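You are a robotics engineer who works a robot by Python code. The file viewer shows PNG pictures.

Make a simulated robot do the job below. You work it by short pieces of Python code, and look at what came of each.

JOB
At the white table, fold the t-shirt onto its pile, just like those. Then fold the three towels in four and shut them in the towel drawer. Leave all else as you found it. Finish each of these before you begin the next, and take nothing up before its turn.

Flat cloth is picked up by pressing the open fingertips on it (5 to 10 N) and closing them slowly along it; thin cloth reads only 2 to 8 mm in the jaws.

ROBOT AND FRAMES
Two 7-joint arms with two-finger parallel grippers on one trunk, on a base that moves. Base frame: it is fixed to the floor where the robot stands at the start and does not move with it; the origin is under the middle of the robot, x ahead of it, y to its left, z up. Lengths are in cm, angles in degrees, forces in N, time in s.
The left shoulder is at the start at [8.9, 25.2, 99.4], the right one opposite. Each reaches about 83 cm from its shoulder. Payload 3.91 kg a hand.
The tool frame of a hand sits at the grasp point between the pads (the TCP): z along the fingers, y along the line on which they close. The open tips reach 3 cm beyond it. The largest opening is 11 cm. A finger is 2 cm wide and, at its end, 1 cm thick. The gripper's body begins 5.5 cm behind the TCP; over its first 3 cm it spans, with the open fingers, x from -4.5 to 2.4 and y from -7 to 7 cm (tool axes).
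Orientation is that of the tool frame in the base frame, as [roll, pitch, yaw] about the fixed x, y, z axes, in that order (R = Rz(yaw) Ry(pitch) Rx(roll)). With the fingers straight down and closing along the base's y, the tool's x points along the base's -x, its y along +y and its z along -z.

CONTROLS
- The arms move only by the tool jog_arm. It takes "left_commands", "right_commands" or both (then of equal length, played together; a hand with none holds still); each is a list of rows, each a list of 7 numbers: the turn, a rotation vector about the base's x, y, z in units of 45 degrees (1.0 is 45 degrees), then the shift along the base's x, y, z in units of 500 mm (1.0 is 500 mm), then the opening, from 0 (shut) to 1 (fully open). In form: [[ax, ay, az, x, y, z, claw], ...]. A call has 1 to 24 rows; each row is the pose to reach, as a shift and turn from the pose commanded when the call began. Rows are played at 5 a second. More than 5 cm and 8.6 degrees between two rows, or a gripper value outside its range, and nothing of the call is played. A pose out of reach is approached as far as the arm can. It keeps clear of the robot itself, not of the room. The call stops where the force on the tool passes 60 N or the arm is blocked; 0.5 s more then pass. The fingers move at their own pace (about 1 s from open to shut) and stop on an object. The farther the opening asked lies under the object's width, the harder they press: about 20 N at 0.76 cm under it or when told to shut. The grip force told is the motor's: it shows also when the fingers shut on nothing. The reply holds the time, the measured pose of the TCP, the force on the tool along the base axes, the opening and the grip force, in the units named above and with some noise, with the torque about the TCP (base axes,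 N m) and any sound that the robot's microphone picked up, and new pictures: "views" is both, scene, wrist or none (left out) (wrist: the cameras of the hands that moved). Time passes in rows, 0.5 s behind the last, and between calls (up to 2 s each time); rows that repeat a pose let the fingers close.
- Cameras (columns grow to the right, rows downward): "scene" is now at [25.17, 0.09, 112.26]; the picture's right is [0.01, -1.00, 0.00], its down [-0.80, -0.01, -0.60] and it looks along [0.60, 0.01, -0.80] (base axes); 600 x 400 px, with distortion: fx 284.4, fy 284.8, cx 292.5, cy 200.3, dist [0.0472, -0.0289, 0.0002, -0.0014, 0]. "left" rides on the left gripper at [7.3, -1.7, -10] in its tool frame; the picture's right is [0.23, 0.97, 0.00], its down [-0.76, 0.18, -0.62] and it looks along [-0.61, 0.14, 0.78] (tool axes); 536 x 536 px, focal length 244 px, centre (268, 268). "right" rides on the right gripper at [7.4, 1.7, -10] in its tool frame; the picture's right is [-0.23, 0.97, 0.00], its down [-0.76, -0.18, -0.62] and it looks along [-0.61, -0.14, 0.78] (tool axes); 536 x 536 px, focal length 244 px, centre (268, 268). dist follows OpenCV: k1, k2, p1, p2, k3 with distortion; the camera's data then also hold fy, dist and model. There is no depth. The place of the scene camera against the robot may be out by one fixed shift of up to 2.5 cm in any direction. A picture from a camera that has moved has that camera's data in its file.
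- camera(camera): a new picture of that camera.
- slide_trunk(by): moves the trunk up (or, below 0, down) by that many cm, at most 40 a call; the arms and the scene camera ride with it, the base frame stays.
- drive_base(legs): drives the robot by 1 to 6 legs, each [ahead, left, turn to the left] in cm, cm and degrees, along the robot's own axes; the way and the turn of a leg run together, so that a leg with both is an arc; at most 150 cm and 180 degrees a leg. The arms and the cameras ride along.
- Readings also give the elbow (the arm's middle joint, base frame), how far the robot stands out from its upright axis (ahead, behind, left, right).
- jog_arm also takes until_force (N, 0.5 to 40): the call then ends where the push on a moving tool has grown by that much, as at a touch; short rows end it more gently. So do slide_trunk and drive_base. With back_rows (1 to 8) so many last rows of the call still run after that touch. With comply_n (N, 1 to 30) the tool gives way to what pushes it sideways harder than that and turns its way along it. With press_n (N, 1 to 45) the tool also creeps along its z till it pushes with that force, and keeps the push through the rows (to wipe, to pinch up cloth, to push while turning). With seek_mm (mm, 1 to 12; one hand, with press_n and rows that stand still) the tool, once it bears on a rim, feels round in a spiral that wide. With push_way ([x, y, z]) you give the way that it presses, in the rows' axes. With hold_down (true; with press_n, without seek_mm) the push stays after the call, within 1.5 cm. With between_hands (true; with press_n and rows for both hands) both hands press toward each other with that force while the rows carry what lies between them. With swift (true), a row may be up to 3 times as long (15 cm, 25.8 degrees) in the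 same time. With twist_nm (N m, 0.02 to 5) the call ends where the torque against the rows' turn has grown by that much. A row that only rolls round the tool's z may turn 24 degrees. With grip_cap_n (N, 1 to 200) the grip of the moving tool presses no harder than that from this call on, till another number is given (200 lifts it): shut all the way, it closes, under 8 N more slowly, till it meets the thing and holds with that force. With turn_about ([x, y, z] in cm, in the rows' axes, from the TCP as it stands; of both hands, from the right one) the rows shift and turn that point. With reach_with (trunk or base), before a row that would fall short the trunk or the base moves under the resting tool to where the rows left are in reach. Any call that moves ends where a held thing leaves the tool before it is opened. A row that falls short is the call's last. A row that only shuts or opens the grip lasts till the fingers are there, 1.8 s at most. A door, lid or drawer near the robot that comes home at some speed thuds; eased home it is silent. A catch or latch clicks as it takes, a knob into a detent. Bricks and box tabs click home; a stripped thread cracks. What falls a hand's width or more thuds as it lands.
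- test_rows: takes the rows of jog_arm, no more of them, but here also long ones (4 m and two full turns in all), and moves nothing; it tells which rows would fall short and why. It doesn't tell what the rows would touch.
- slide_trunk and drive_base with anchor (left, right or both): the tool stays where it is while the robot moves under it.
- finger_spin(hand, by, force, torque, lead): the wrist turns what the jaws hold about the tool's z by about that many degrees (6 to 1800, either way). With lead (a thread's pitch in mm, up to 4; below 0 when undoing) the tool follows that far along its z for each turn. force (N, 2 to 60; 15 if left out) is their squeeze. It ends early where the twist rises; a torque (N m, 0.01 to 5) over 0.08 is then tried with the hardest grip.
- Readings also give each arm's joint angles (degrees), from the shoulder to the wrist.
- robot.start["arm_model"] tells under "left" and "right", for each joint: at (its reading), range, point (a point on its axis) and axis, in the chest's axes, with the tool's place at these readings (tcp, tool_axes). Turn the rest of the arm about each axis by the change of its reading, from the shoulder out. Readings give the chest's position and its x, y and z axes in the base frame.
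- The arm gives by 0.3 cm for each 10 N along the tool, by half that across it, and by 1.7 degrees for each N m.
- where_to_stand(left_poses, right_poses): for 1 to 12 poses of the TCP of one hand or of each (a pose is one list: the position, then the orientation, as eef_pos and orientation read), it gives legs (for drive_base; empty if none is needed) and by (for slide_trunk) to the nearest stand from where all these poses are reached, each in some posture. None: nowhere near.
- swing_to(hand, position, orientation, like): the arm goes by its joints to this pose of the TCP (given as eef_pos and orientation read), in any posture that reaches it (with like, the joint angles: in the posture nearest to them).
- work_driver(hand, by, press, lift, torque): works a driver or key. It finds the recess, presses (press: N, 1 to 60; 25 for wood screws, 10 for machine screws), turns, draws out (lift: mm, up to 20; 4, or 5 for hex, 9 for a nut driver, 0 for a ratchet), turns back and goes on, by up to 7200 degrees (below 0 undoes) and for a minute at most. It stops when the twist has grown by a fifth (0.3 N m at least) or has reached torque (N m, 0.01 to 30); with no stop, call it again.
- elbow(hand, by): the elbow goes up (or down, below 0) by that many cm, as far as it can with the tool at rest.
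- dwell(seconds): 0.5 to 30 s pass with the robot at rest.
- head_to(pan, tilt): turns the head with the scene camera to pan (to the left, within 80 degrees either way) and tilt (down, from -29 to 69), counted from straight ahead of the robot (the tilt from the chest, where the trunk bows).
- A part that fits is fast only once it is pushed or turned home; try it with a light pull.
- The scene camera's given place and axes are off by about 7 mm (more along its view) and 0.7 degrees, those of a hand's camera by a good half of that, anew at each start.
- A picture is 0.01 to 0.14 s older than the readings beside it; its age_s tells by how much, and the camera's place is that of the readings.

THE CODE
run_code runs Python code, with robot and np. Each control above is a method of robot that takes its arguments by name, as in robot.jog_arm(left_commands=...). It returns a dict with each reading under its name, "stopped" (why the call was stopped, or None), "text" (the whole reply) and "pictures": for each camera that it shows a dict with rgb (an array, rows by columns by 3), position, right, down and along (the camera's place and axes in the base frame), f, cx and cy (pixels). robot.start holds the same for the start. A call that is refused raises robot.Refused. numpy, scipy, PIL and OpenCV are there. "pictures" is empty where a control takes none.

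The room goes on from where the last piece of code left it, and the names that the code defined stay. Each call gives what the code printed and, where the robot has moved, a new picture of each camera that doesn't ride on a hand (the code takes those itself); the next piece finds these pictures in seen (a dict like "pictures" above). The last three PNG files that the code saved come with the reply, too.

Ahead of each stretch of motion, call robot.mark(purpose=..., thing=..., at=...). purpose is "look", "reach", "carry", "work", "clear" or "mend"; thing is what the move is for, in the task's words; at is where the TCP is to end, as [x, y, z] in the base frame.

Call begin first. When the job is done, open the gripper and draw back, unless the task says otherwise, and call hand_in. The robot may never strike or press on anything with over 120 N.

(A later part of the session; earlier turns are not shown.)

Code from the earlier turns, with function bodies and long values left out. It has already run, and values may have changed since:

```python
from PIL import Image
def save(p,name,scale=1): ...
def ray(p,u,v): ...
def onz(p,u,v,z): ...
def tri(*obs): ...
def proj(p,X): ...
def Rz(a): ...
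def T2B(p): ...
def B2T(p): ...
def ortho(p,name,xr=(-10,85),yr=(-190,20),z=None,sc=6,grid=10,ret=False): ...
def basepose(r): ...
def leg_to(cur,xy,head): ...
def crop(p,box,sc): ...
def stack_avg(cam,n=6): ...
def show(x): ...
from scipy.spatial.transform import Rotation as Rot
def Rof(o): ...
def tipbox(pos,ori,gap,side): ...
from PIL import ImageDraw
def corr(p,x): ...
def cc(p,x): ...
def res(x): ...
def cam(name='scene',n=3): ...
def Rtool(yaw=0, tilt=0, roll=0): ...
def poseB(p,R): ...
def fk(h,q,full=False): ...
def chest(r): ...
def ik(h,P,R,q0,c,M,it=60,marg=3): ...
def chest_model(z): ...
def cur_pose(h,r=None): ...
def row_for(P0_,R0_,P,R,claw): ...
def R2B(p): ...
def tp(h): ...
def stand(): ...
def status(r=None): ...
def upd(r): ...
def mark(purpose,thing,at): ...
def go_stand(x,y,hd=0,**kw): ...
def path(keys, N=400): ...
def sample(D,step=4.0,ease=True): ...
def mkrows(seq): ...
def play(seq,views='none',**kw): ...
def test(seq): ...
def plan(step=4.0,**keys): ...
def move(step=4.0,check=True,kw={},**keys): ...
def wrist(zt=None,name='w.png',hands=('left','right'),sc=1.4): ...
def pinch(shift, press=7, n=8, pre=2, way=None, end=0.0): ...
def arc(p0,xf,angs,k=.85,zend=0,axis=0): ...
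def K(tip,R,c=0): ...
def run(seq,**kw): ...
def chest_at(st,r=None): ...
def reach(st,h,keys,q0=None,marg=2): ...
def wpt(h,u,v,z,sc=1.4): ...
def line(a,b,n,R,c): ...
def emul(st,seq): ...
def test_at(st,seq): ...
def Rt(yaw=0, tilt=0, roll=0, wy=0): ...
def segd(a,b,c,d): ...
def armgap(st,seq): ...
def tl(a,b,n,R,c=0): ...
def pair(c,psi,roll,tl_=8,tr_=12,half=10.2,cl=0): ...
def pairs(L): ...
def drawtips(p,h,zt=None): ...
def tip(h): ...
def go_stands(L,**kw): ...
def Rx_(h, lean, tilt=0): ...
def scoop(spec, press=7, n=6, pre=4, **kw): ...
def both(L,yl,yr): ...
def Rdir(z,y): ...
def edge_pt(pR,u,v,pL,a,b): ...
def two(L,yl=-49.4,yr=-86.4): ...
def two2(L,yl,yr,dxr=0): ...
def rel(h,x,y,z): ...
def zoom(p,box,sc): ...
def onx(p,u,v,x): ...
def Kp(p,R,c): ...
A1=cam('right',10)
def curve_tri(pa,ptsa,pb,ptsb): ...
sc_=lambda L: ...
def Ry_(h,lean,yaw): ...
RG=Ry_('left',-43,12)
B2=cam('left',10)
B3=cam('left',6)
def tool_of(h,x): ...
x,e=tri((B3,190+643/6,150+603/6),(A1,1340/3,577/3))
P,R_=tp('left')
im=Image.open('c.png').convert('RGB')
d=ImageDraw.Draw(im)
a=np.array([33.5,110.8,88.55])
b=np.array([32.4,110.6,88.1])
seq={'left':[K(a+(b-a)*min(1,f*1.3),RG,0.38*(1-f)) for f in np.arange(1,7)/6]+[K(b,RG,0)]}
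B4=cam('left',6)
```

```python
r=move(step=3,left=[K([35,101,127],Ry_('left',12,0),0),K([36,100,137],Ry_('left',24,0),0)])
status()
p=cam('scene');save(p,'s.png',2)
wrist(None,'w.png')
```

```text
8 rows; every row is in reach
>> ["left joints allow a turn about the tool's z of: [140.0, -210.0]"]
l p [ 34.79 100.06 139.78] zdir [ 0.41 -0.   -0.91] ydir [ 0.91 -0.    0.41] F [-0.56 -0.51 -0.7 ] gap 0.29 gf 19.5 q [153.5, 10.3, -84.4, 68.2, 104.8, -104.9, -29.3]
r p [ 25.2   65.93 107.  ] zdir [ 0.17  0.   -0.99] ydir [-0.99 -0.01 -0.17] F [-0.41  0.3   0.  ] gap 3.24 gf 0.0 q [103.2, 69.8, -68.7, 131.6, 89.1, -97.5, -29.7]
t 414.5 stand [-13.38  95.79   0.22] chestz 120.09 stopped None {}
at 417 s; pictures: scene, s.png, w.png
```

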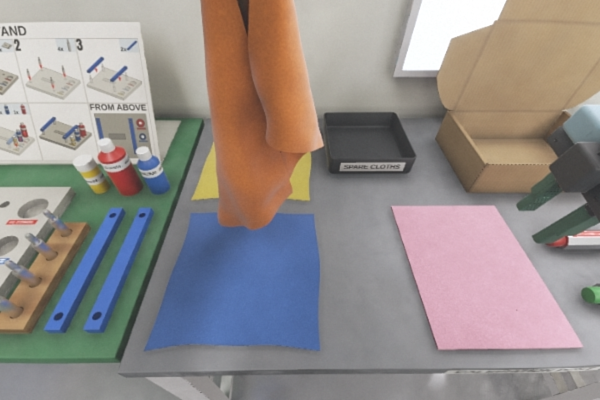

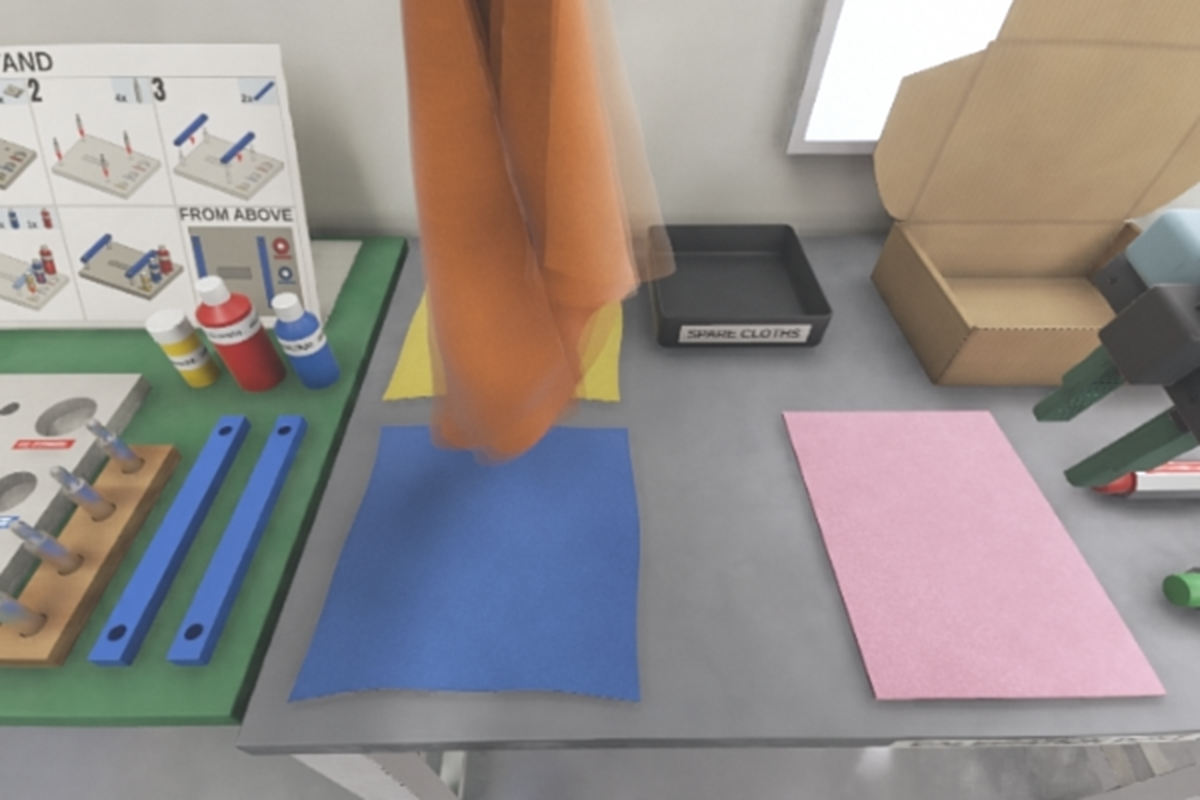

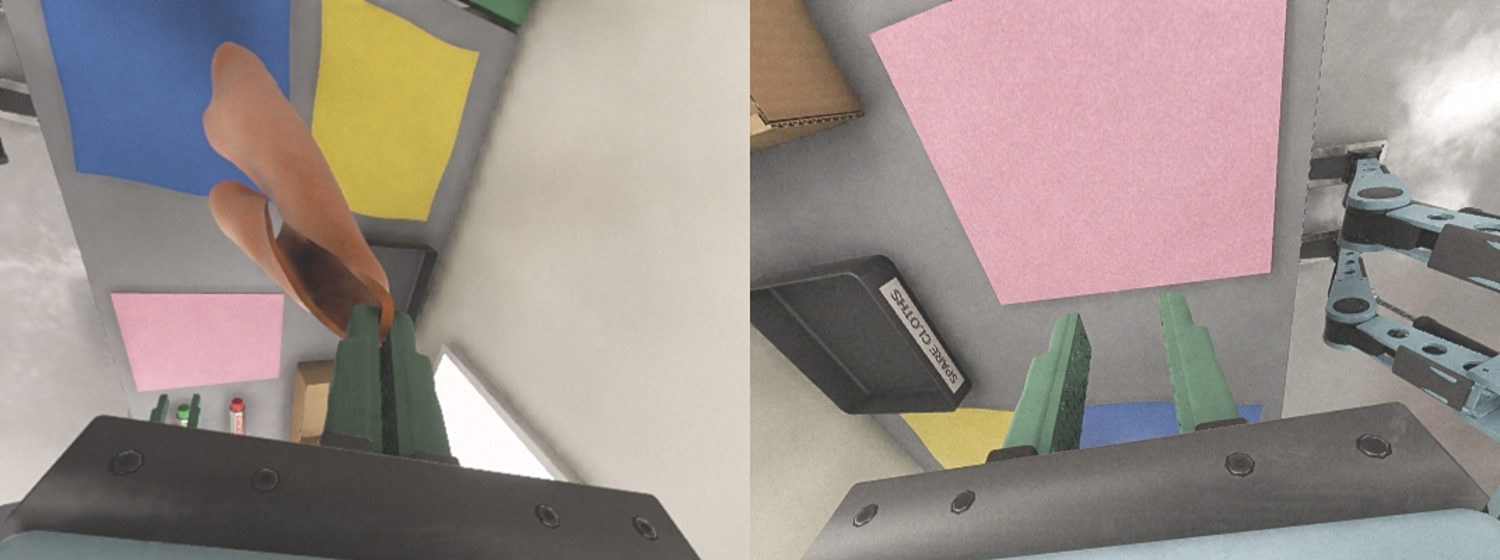

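```python
mark('carry','orange towel',[19,-86,139.8])
r=go_stands([(-44,86,0),(-57,38,0),(-57,-84,0),(-29,-90,0)])
status()
p=cam('scene',1);save(p,'s.png',2)
wrist(None,'w.png')
```

```text
l p [ 18.88 -84.05 139.75] zdir [ 0.4  -0.   -0.91] ydir [ 0.91 -0.    0.4 ] F [-0.96 -0.66 -0.4 ] gap 0.29 gf 20.2 q [153.5, 10.3, -84.4, 68.2, 104.8, -105.0, -29.3]
r p [   9.1  -118.16  106.97] zdir [ 0.17  0.   -0.99] ydir [-0.99 -0.   -0.17] F [-0.32  0.26  0.  ] gap 3.24 gf 0.1 q [103.2, 69.8, -68.7, 131.6, 89.1, -97.5, -29.7]
t 435.9 stand [-29.83 -87.91   0.12] chestz 120.07 stopped None {}
at 438 s; pictures: scene, s.png, w.png
```

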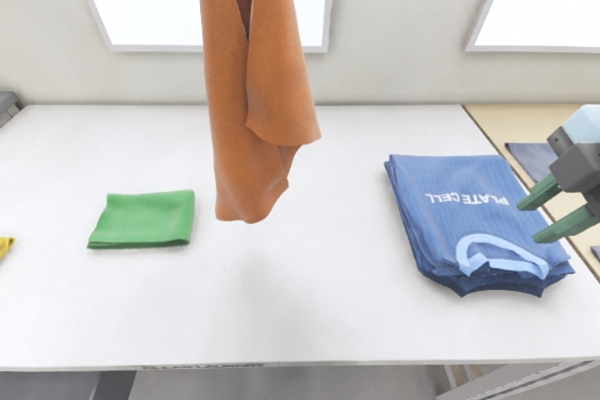

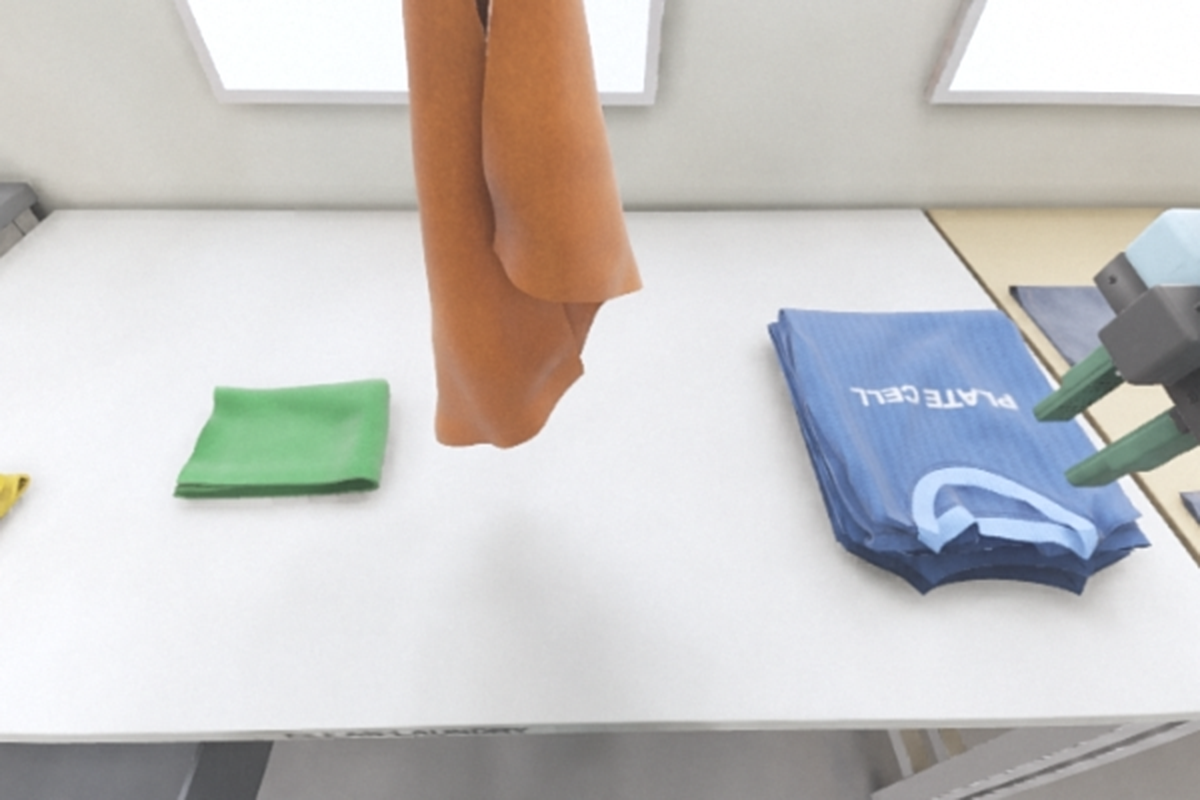

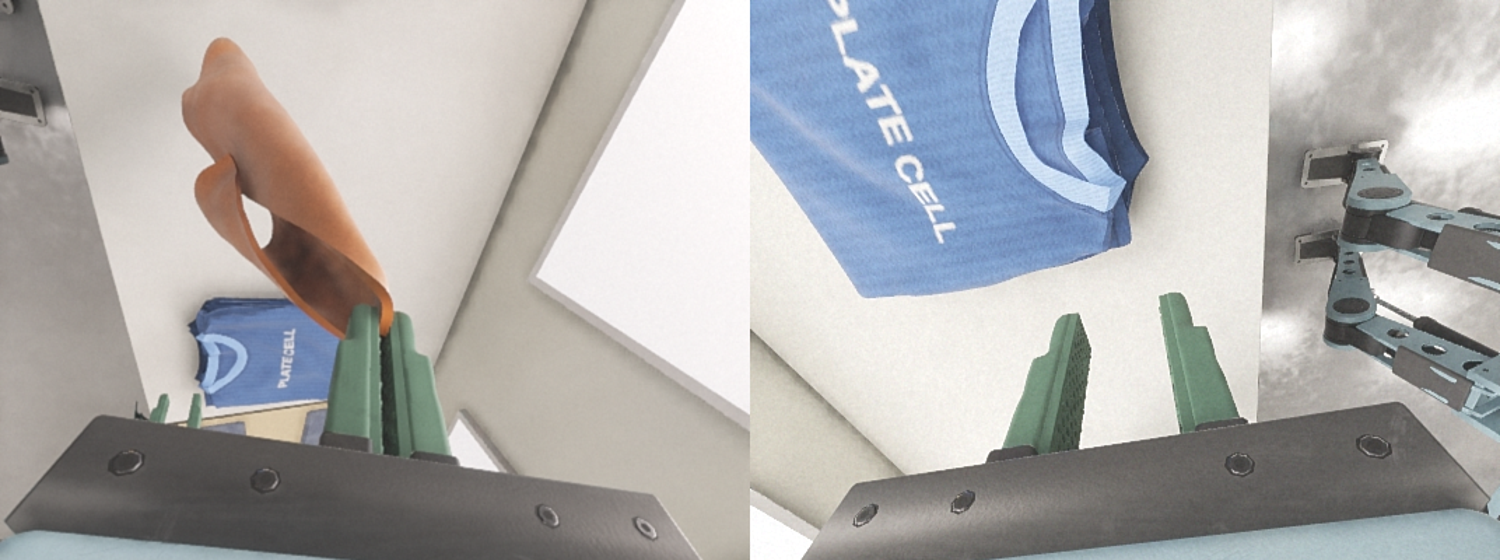

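```python
mark('reach','orange towel: second corner',[20,-101,98])
RH=Rdir([0.12,1,0],[-1,0.12,0])
r=move(step=4,right=[K([15,-108,101],Rdir([0.15,0.7,-0.7],[-1,0.1,-0.1]),0.35),K([20,-97,98],RH,0.4)])
status()
p=cam('scene',2);D1=cam('right',2)
Image.fromarray(np.hstack([zoom(p,(180,0,380,260),4),np.array(Image.fromarray(zoom(D1,(120,0,420,347),3)[::-1,::-1]))[:1040]])).save('c.png')
```

```text
13 rows; every row is in reach
>> ["right joints allow a turn about the tool's z of: [270.0, -100.0]"]
l p [ 18.77 -84.1  139.81] zdir [ 0.41 -0.   -0.91] ydir [ 0.91 -0.    0.41] F [-0.77 -0.97 -0.4 ] gap 0.29 gf 20.5 q [153.8, 10.2, -84.3, 68.0, 104.8, -105.1, -29.3]
r p [  19.61 -100.02   98.1 ] zdir [0.12 0.99 0.  ] ydir [-0.99  0.12  0.  ] F [1.79 0.07 2.6 ] gap 4.43 gf 0.1 q [56.2, 45.6, -49.8, 95.4, 145.9, -46.2, -90.9]
t 441.1 stand [-29.81 -87.92   0.12] chestz 120.0 stopped None {}
at 443 s; pictures: scene, c.png
```

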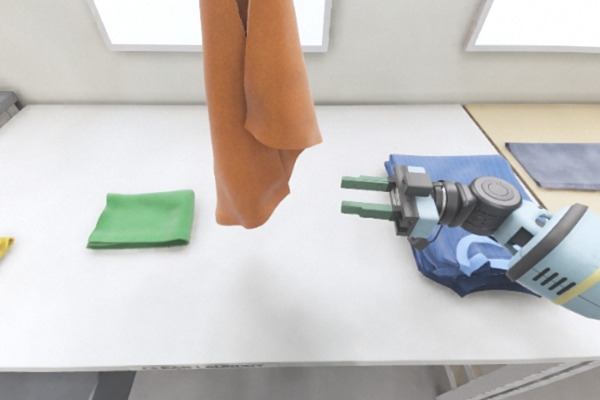

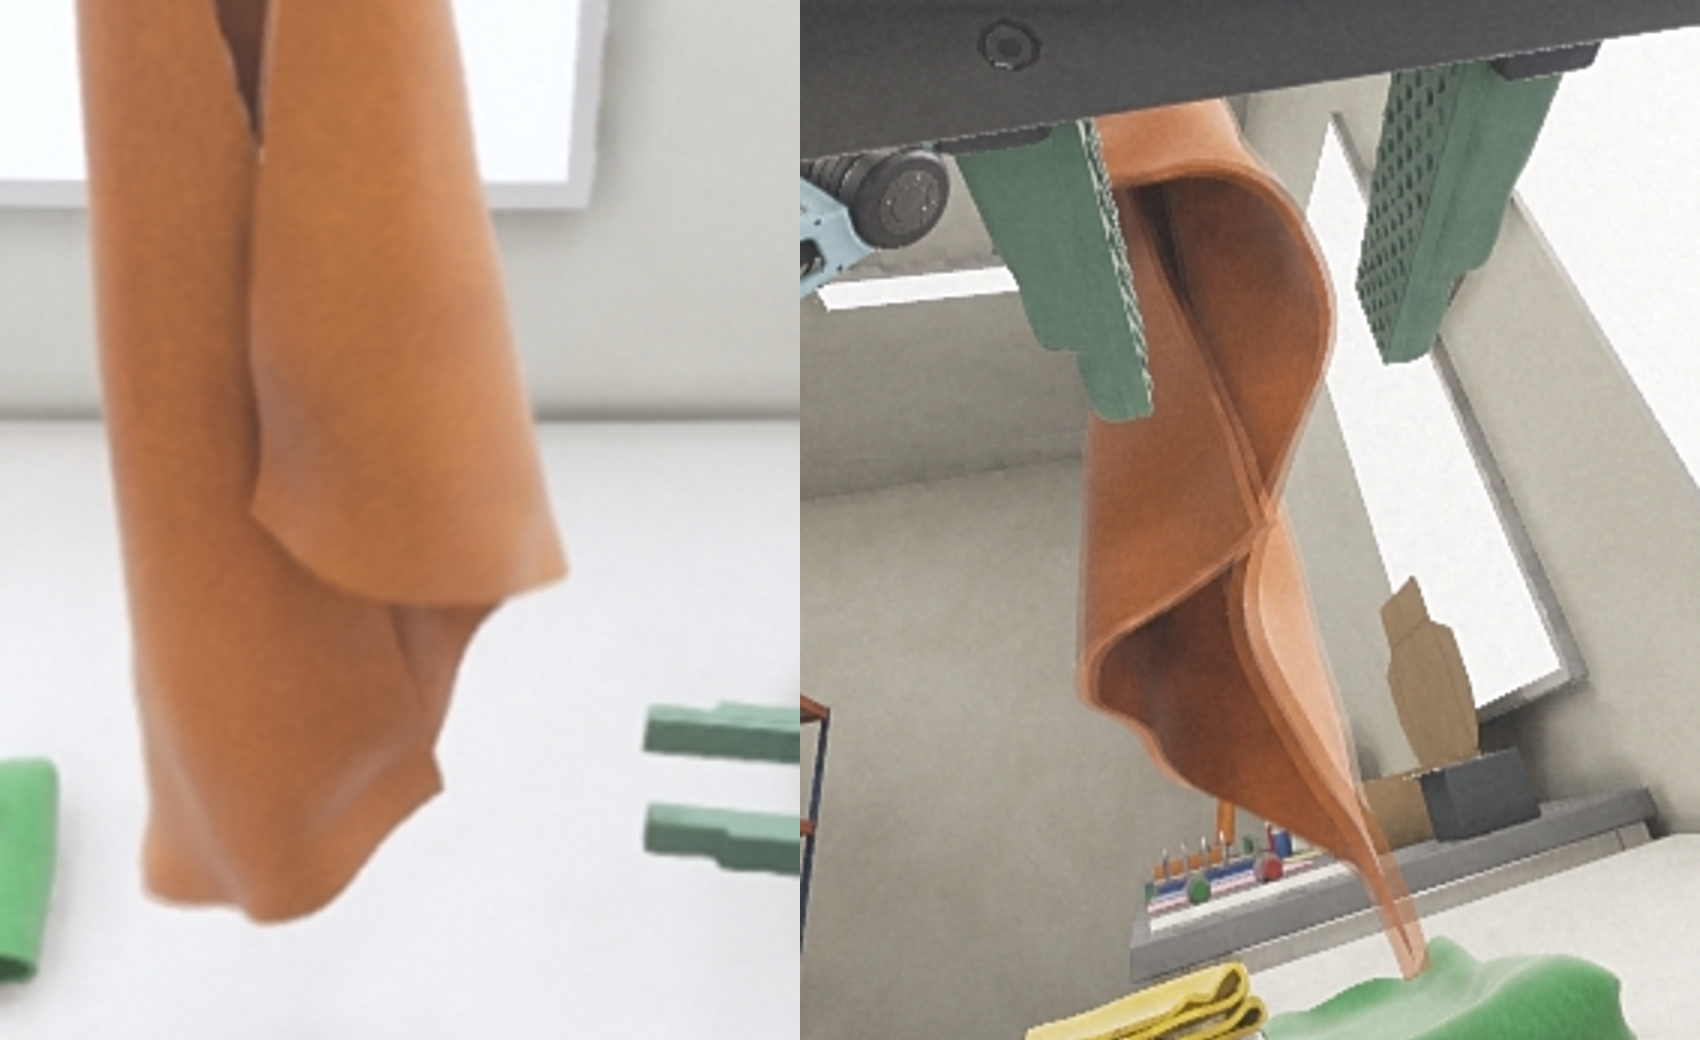

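```python
p=cam('scene',1);D1=cam('right',1)
Image.fromarray(np.hstack([zoom(p,(230,120,330,240),8),np.array(Image.fromarray(zoom(D1,(210,100,330,260),6)))])).save('c.png')
```

```text
at 444 s; pictures: c.png
```

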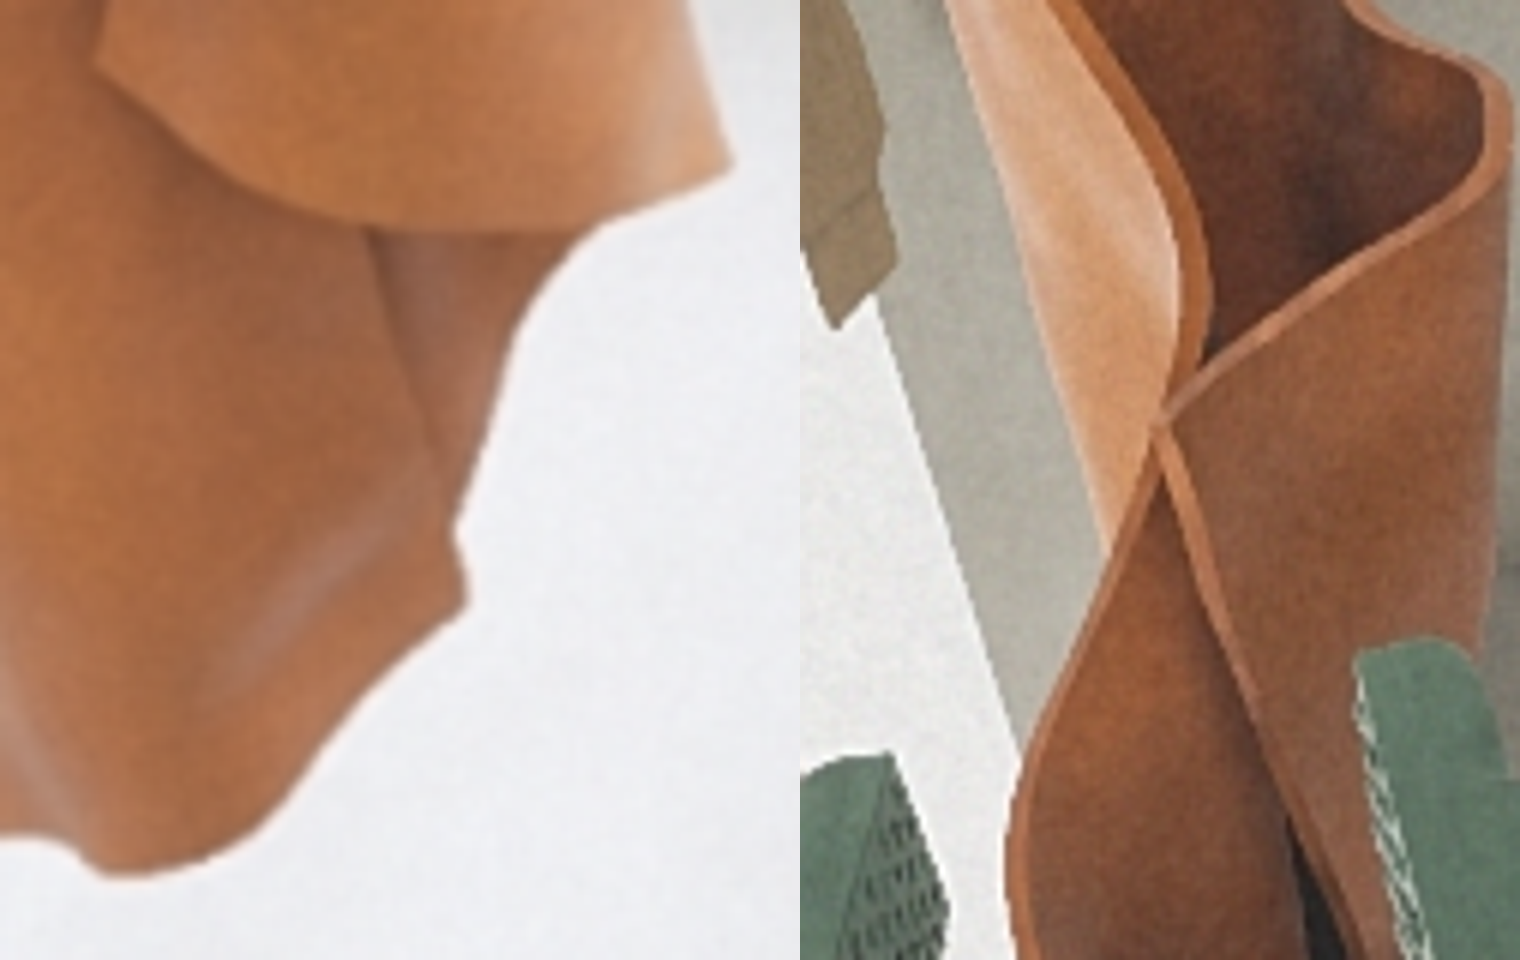

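```python
s_=lambda L:[(230+u/8-.5,120+v/8-.5) for u,v in L]
w_=lambda L:[(210+(u-800)/6-.5,100+v/6-.5) for u,v in L]
x,e=tri((p,*s_([(468,605)])[0]),(D1,*w_([(1160,425)])[0]));print('D',np.round(B2T(x),2),np.round(e,2))
print('AD');curve_tri(p,s_([(455,535),(435,460),(405,370),(385,300),(365,232)]),D1,w_([(1160,425),(1195,540),(1240,680),(1290,810),(1350,950)]))
print('BC');curve_tri(p,s_([(457,530),(480,460),(500,390),(525,315),(560,260),(600,227)]),D1,w_([(1190,200),(1195,300),(1180,385),(1150,470),(1100,590),(1040,730),(1015,820),(1025,950)]))
print('DC');curve_tri(p,s_([(420,640),(370,690),(310,770),(250,838),(130,878)]),D1,w_([(1160,425),(1250,345),(1350,275),(1450,205),(1497,150),(1490,85),(1420,45)]))
```

```text
D [ 20.35 -88.27  97.36] [0.4 0.4]
AD
[286.4 186.4] [280.5 205.6] [ 19.79 -88.16 100.54] 0.0
[283.9 177. ] [286.8 223.1] [ 19.61 -87.81 102.71] 0.0
[280.1 165.8] [293.5 240. ] [ 19.34 -87.32 105.17] 0.01
[277.6 157. ] [298.4 251.3] [ 19.1  -87.03 106.97] 0.0
[275.1 148.5] [301.2 257.8] [ 19.04 -86.68 108.35] 0.11
BC
[286.6 185.8] [260.9 194.5] [ 21.37 -88.19  99.09] 0.01
[289.5 177. ] [254.8 208.7] [ 22.22 -88.66 100.2 ] 0.02
[292.  168.2] [249.1 222.7] [ 23.07 -89.07 101.35] 0.01
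[295.1 158.9] [245.5 238. ] [ 23.76 -89.58 102.71] 0.01
[299.5 152. ] [246.6 252.5] [ 23.9  -90.26 104.  ] 0.01
[304.5 147.9] [247.  257.8] [ 23.98 -90.88 104.5 ] 0.23
DC
[282.  199.5] [271.3 168.7] [ 20.02 -87.4   97.22] 0.01
[275.8 205.8] [282.2 159.1] [ 18.99 -86.39  96.86] 0.01
[268.2 215.8] [300.  146.2] [ 17.29 -85.2   96.39] 0.01
[260.8 224.2] [315.1 135.6] [ 15.83 -84.06  96.06] 0.01
[245.8 229.2] [322.9 127.7] [ 14.96 -81.78  95.99] 0.01
at 444 s; pictures: none, as the robot has not moved
```

```python
RH=Rdir([-0.28,0.96,0],[-0.96,-0.28,0]);zh=RH[:,2]
c=np.array([19.4,-88.1,0])
r=move(step=2,right=[K(c-3*zh+[0,0,102],RH,0.29),K(c+2.2*zh+[0,0,102],RH,0.29),K(c+3.0*zh+[0,0,99.4],RH,0.29)])
status()
p=cam('scene',1);D2=cam('right',1)
Image.fromarray(np.hstack([zoom(p,(210,120,330,240),8),np.array(Image.fromarray(zoom(D2,(190,110,350,302),5)))])).save('c.png')
```

```text
11 rows; every row is in reach
>> ["right joints allow a turn about the tool's z of: [270.0, -90.0]"]
l p [ 18.77 -84.1  139.82] zdir [ 0.41 -0.   -0.91] ydir [ 0.91 -0.    0.41] F [-0.42 -0.69 -0.5 ] gap 0.29 gf 20.0 q [153.6, 10.2, -84.4, 68.2, 104.8, -105.0, -29.3]
r p [ 19.39 -88.08  99.36] zdir [-0.28  0.96 -0.  ] ydir [-0.96 -0.28 -0.  ] F [1.91 0.34 2.5 ] gap 3.24 gf 0.1 q [69.1, 24.1, -56.4, 76.6, 139.4, -66.3, -87.1]
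t 446.8 stand [-29.8  -87.92   0.12] chestz 120.09 stopped None {}
at 448 s; pictures: scene, c.png
```

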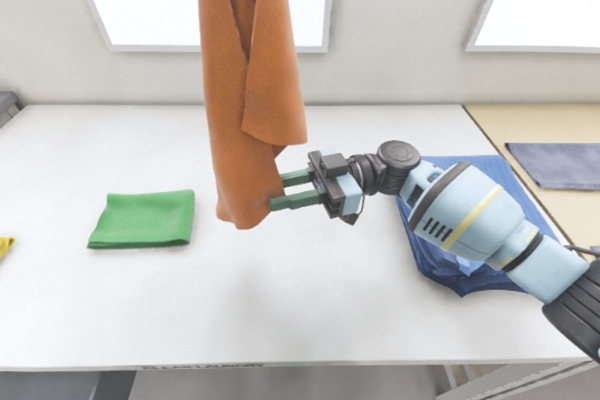

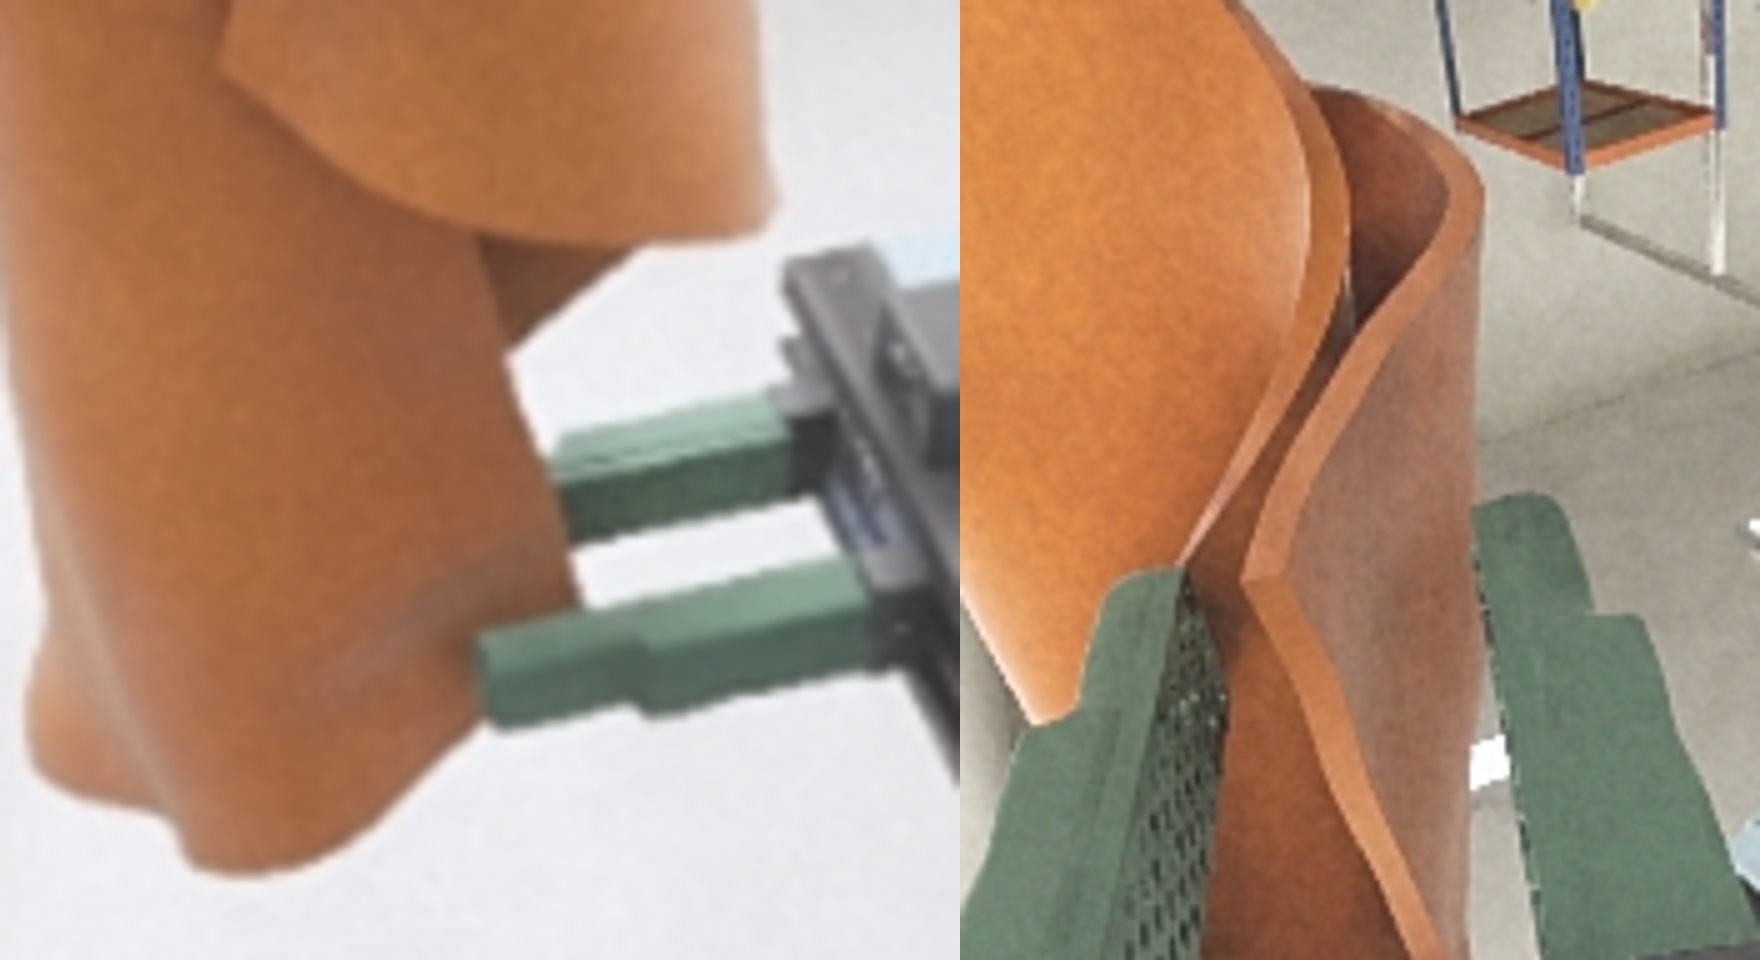

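```python
s_=lambda L:[(210+u/8-.5,120+v/8-.5) for u,v in L]
w_=lambda L:[(190+(u-960)/5-.5,110+v/5-.5) for u,v in L]
x,e=tri((p,*s_([(595,655)])[0]),(D2,*w_([(1255,580)])[0]));print('D',np.round(B2T(x),2),np.round(e,2),np.round(tool_of('right',B2T(x)),2))
def curve_tri2(pa,ptsa,pb,ptsb,h):
    ptsb=np.array(ptsb,float);s=np.linspace(0,len(ptsb)-1,200)
    Bq=np.c_[np.interp(s,range(len(ptsb)),ptsb[:,0]),np.interp(s,range(len(ptsb)),ptsb[:,1])]
    for a in ptsa:
        rs=[tri((pa,*a),(pb,*b)) for b in Bq];i=int(np.argmin([r_[1][0] for r_ in rs]))
        X_=B2T(rs[i][0]);print(np.round(X_,2),round(rs[i][1][0],2),np.round(tool_of(h,X_),2))
print('AD');curve_tri2(p,s_([(583,605),(565,520),(545,450),(510,360),(475,235)]),D2,w_([(1255,580),(1310,690),(1360,810),(1425,955)]),'right')
print('DC');curve_tri2(p,s_([(480,735),(420,785),(350,845),(260,878)]),D2,w_([(1255,580),(1290,480),(1345,370),(1420,270),(1465,200),(1440,140)]),'right')
```

```text
D [ 19.35 -87.69  97.41] [0.08 0.08] [ 1.95 -0.07  0.39]
AD
[ 19.03 -87.51  99.39] 0.0 [-0.03  0.18  0.65]
[ 18.79 -87.23 101.99] 0.0 [-2.63  0.33  0.98]
[ 18.59 -86.91 103.95] 0.02 [-4.59  0.43  1.33]
[ 18.72 -86.07 105.4 ] 0.53 [-6.05  0.06  2.1 ]
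[ 18.91 -85.14 107.24] 1.26 [-7.89 -0.38  2.93]
DC
[ 17.81 -85.39  96.86] 0.01 [2.49 0.75 3.03]
[ 16.78 -84.22  96.57] 0.0 [2.78 1.41 4.44]
[ 15.52 -82.91  96.29] 0.0 [3.04 2.25 6.07]
[ 14.65 -81.26  96.43] 0.01 [2.9  2.62 7.89]
at 448 s; pictures: none, as the robot has not moved
```

```python
mark('work','orange towel: pinch the second corner',list(tp('right')[0]))
t0=tip('right');R1=tp('right')[1];t1=t0+0.3*R1[:,1]
r=run({'right':[K(t0+(t1-t0)*f,R1,0.29*(1-f)) for f in (0.33,0.66,1)]+[K(t1,R1,0)]})
status()
p=cam('scene',1);D3=cam('right',1)
Image.fromarray(np.hstack([zoom(p,(210,120,330,240),8),np.array(Image.fromarray(zoom(D3,(190,110,350,302),5)))])).save('c.png')
```

```text
4 rows; every row is in reach
>> ["right joints allow a turn about the tool's z of: [270.0, -90.0]"]
l p [ 18.79 -84.1  139.79] zdir [ 0.41 -0.   -0.91] ydir [ 0.91 -0.    0.41] F [-0.34 -0.51 -0.3 ] gap 0.29 gf 19.6 q [153.5, 10.3, -84.4, 68.2, 104.8, -105.0, -29.3]
r p [ 19.1  -88.22  99.34] zdir [-0.28  0.96 -0.01] ydir [-0.96 -0.28 -0.  ] F [1.96 0.21 2.6 ] gap 0.4 gf 7.2 q [68.7, 24.6, -56.3, 77.5, 139.3, -65.9, -86.8]
t 454.1 stand [-29.81 -87.92   0.12] chestz 120.09 stopped None {}
at 455 s; pictures: scene, c.png
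```

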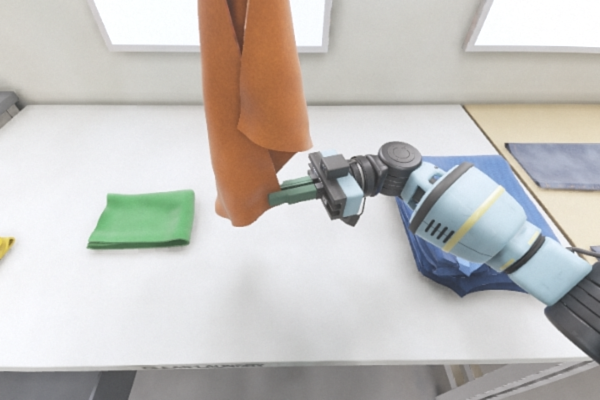

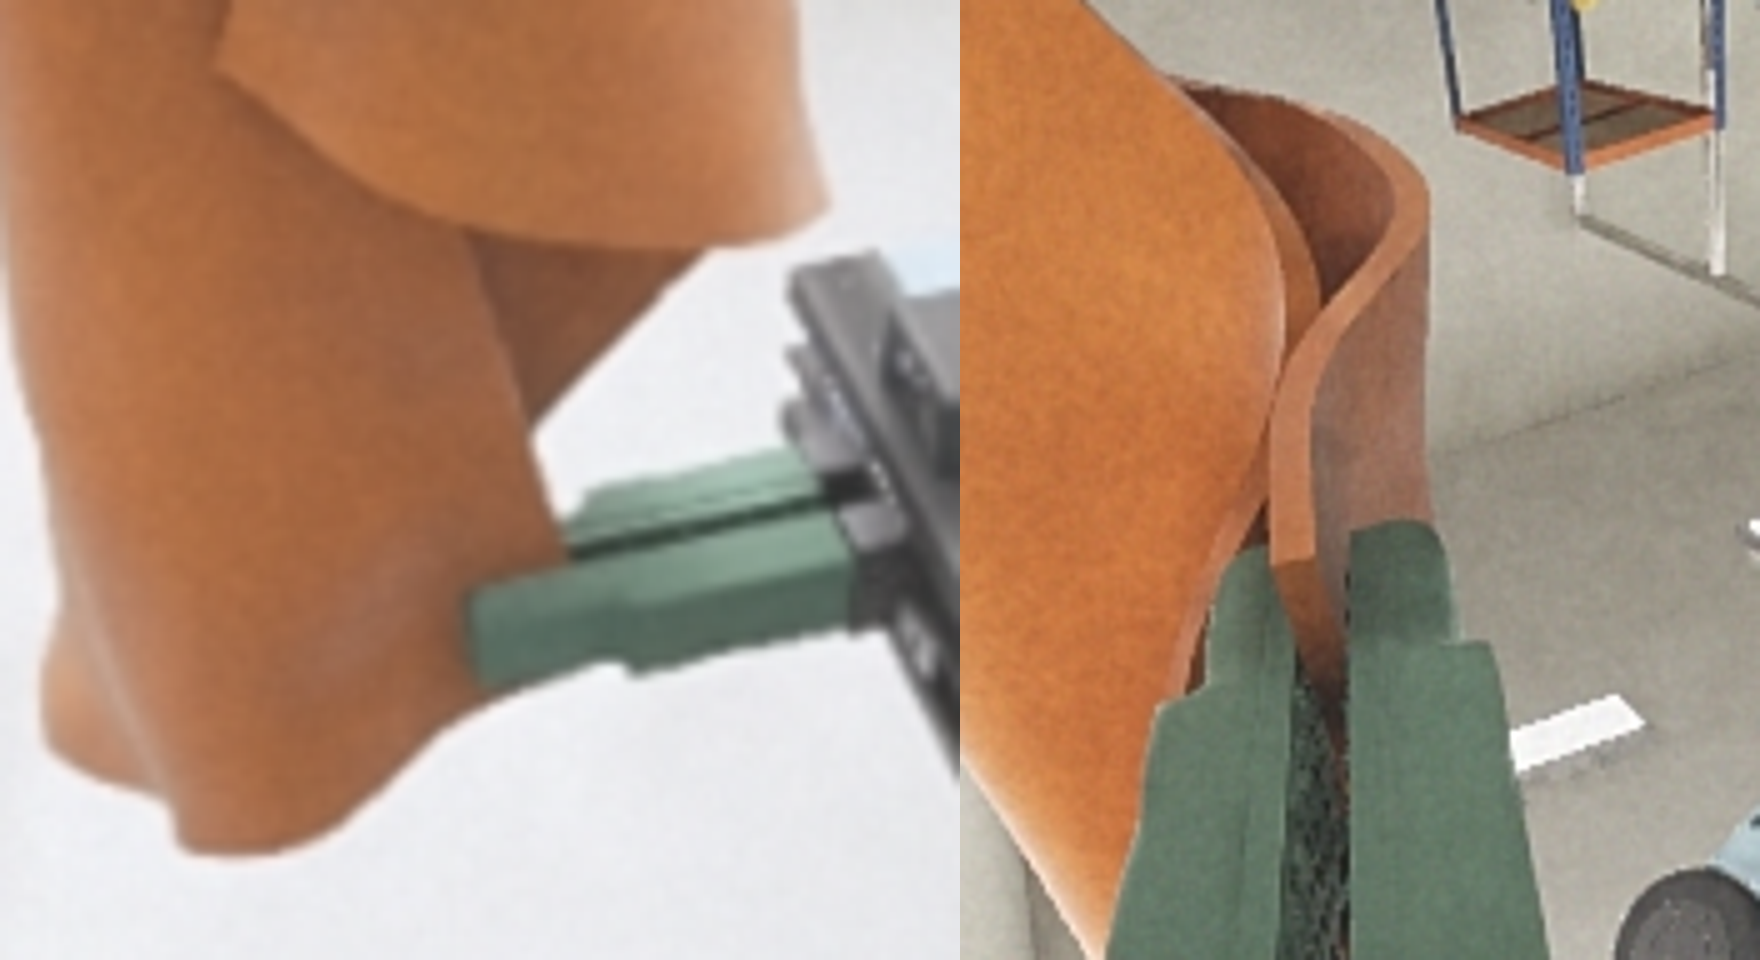

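```python
def Rdiag(lean,a=30): return Rot.from_euler('y',-lean,degrees=True).as_matrix()@Rot.from_euler('x',-a,degrees=True).as_matrix()@Rx_('right',0)
def Rroll(th): return Rot.from_euler('x',th,degrees=True).as_matrix()@Rx_('right',0)
print(np.round(Rdiag(0),2),np.round(Rroll(90),2))
mark('work','orange towel: spread it between both hands',[21,-68.3,115])
kl=[];kr=[]
for th,cy,cz,Rl_,yw in [(78,-85,118,Ry_('left',12,55),10),(58,-86,116.5,Ry_('left',0,115),5),(30,-87.5,114.5,Rz(np.radians(-20))@Rdiag(0,14),0),(0,-88.7,112,Rdiag(0,30),0)]:
    d_=18.6*np.array([0,np.cos(np.radians(th)),np.sin(np.radians(th))]);c=np.array([20.5,cy,cz])
    kl.append(K(c+d_,Rl_,0));kr.append(K(c-d_,Rz(np.radians(yw))@Rroll(th),0))
seq=plan(3.5,left=kl,right=kr)
print([round(float(np.linalg.norm((a[0]+3*a[1][:,2])-(b[0]+3*b[1][:,2]))),1) for a,b in zip(seq['left'],seq['right'])])
t=test(seq)
```

```text
[[-0.   -1.    0.  ]
 [-0.87  0.   -0.5 ]
 [ 0.5  -0.   -0.87]] [[-0. -1.  0.]
 [-0.  0.  1.]
 [-1.  0. -0.]]
[37.8, 37.7, 37.6, 37.5, 37.4, 37.3, 37.2, 37.2, 37.2, 37.2, 37.1, 37.1, 37.1, 37.1, 37.2, 37.2, 37.3, 37.4, 37.4, 37.4, 37.4, 37.3, 37.0, 36.7, 36.5, 36.9, 37.2]
27 rows; left hand would fall short: row 23, 24 (row 23: joint 7 at its end (1 is at the shoulder); short by 0.4 cm and 42.0 degrees; another posture of the arm reaches the last pose; with reach_with the robot looks for a place from which the rows are in reach)
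at 455 s; pictures: scene
```

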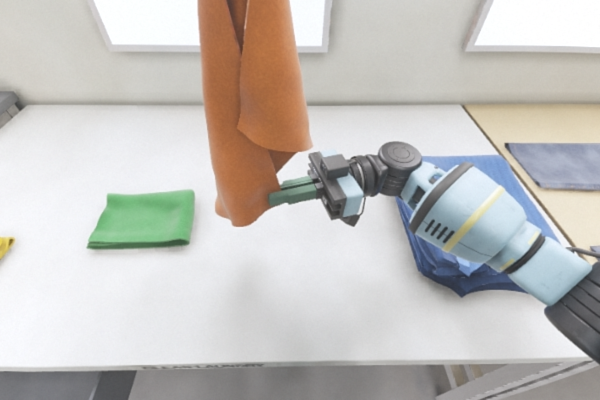

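```python
base=seq['left'][:20:2];baser=seq['right'][:20:2]
def tst(ks,kr_=None):
    s2={'left':base+ks,'right':baser+(kr_ if kr_ else [seq['right'][-1]]*len(ks))}
    return robot.test_rows(**mkrows(s2))['text'][:200]
for a in (0,15,30,45):
    for ln in (0,20):
        ks=[K([20.5,-71,116],Rz(np.radians(-25))@Rdiag(ln,a*.7),0),K([20.5,-70,113],Rz(np.radians(-12))@Rdiag(ln,a),0),K([20.5,-70,112],Rdiag(ln,a),0)]
        print(a,ln,tst(ks))
print(robot.start['arm_model']['left'][-1] if isinstance(robot.start['arm_model']['left'],list) else robot.start['arm_model']['left'])
```

```text
0 0 left hand would fall short: row 13 (row 13: joint 6, 7 at its end (1 is at the shoulder); short by 0.2 cm and 36.0 degrees; another posture of the arm reaches the last pose; with reach_with the robot 
0 20 left hand would fall short: row 13 (row 13: joint 7 at its end (1 is at the shoulder); short by 0.1 cm and 28.0 degrees; another posture of the arm reaches the last pose; with reach_with the robot loo
15 0 left hand would fall short: row 13 (row 13: joint 7 at its end (1 is at the shoulder); short by 0.1 cm and 39.0 degrees; another posture of the arm reaches the last pose; with reach_with the robot loo
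15 20 left hand would fall short: row 13 (row 13: joint 7 at its end (1 is at the shoulder); short by 0.1 cm and 34.0 degrees; another posture of the arm reaches the last pose; with reach_with the robot loo
30 0 left hand would fall short: row 13 (row 13: joint 7 at its end (1 is at the shoulder); short by 0.1 cm and 41.0 degrees; another posture of the arm reaches the last pose; with reach_with the robot loo
30 20 left hand would fall short: row 13 (row 13: joint 7 at its end (1 is at the shoulder); short by 0.2 cm and 38.0 degrees; another posture of the arm reaches the last pose; with reach_with the robot loo
45 0 left hand would fall short: row 13 (row 13: joint 7 at its end (1 is at the shoulder); short by 0.1 cm and 43.0 degrees; another posture of the arm reaches the last pose; with reach_with the robot loo
45 20 left hand would fall short: row 13 (row 13: joint 7 at its end (1 is at the shoulder); short by 0.1 cm and 43.0 degrees; another posture of the arm reaches the last pose; with reach_with the robot loo
{'at': [139.45, 48.49, -91.23, 99.28, 100.13, -97.37, 51.66], 'range': [[-66.0, 170.0], [-23.0, 147.0], [-147.0, 147.0], [2.0, 144.0], [-164.0, 164.0], [-115.0, 115.0], [-172.0, 172.0]], 'point': [[2.0, 18.2, 0.0], [2.0, 25.2, 0.0], [6.3, 32.68, 5.03], [17.85, 48.13, 18.42], [23.57, 42.42, 24.77], [32.49, 26.23, 34.51], [35.72, 26.25, 30.06]], 'axis': [[0.0, -1.0, 0.0], [-0.7598, 0.0, 0.6502], [-0.4309, -0.7489, -0.5035], [0.7492, 0.0142, -0.6622], [-0.427, 0.7747, -0.4665], [-0.6303, -0.6248, -0.4607], [-0.5882, -0.0029, 0.8087]], 'slides': [False, False, False, False, False, False, False], 'tcp': [43.66, 26.29, 19.15], 'tool_axes': [[-0.8087, -0.0057, -0.5882], [-0.0064, 1.0, -0.001], [0.5882, 0.0029, -0.8087]]}
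at 455 s; pictures: scene
```

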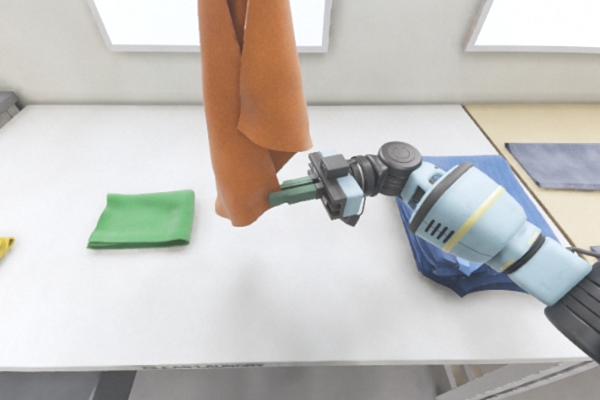

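```python
h1={h:ks[:14] for h,ks in seq.items()};h2={h:ks[14:] for h,ks in seq.items()}
r=run(h1)
if r: r=run(h2)
status()
p=cam('scene',1);save(p,'s.png',2)
wrist(None,'w.png')
```

```text
14 rows; every row is in reach
>> ["left joints allow a turn about the tool's z of: [220.0, -130.0]", "right joints allow a turn about the tool's z of: [260.0, -110.0]"]
13 rows; every row is in reach
>> ["left joints allow a turn about the tool's z of: [310.0, -60.0]", "right joints allow a turn about the tool's z of: [210.0, -140.0]"]
l p [ 20.48 -68.6  114.57] zdir [-0.   -0.5  -0.87] ydir [-1.  0.  0.] F [-0.24 -0.77  0.6 ] gap 0.29 gf 19.8 q [141.2, 48.3, -112.8, 96.9, 132.5, -68.5, 129.8]
r p [  20.51 -107.25  115.06] zdir [ 0.   -0.01 -1.  ] ydir [-1. -0. -0.] F [-0.41  0.3  -0.4 ] gap 0.4 gf 6.8 q [123.9, 37.4, -83.7, 93.9, 101.6, -103.9, -31.6]
t 461.3 stand [-29.8  -87.92   0.12] chestz 120.06 stopped None {}
at 463 s; pictures: scene, s.png, w.png
```

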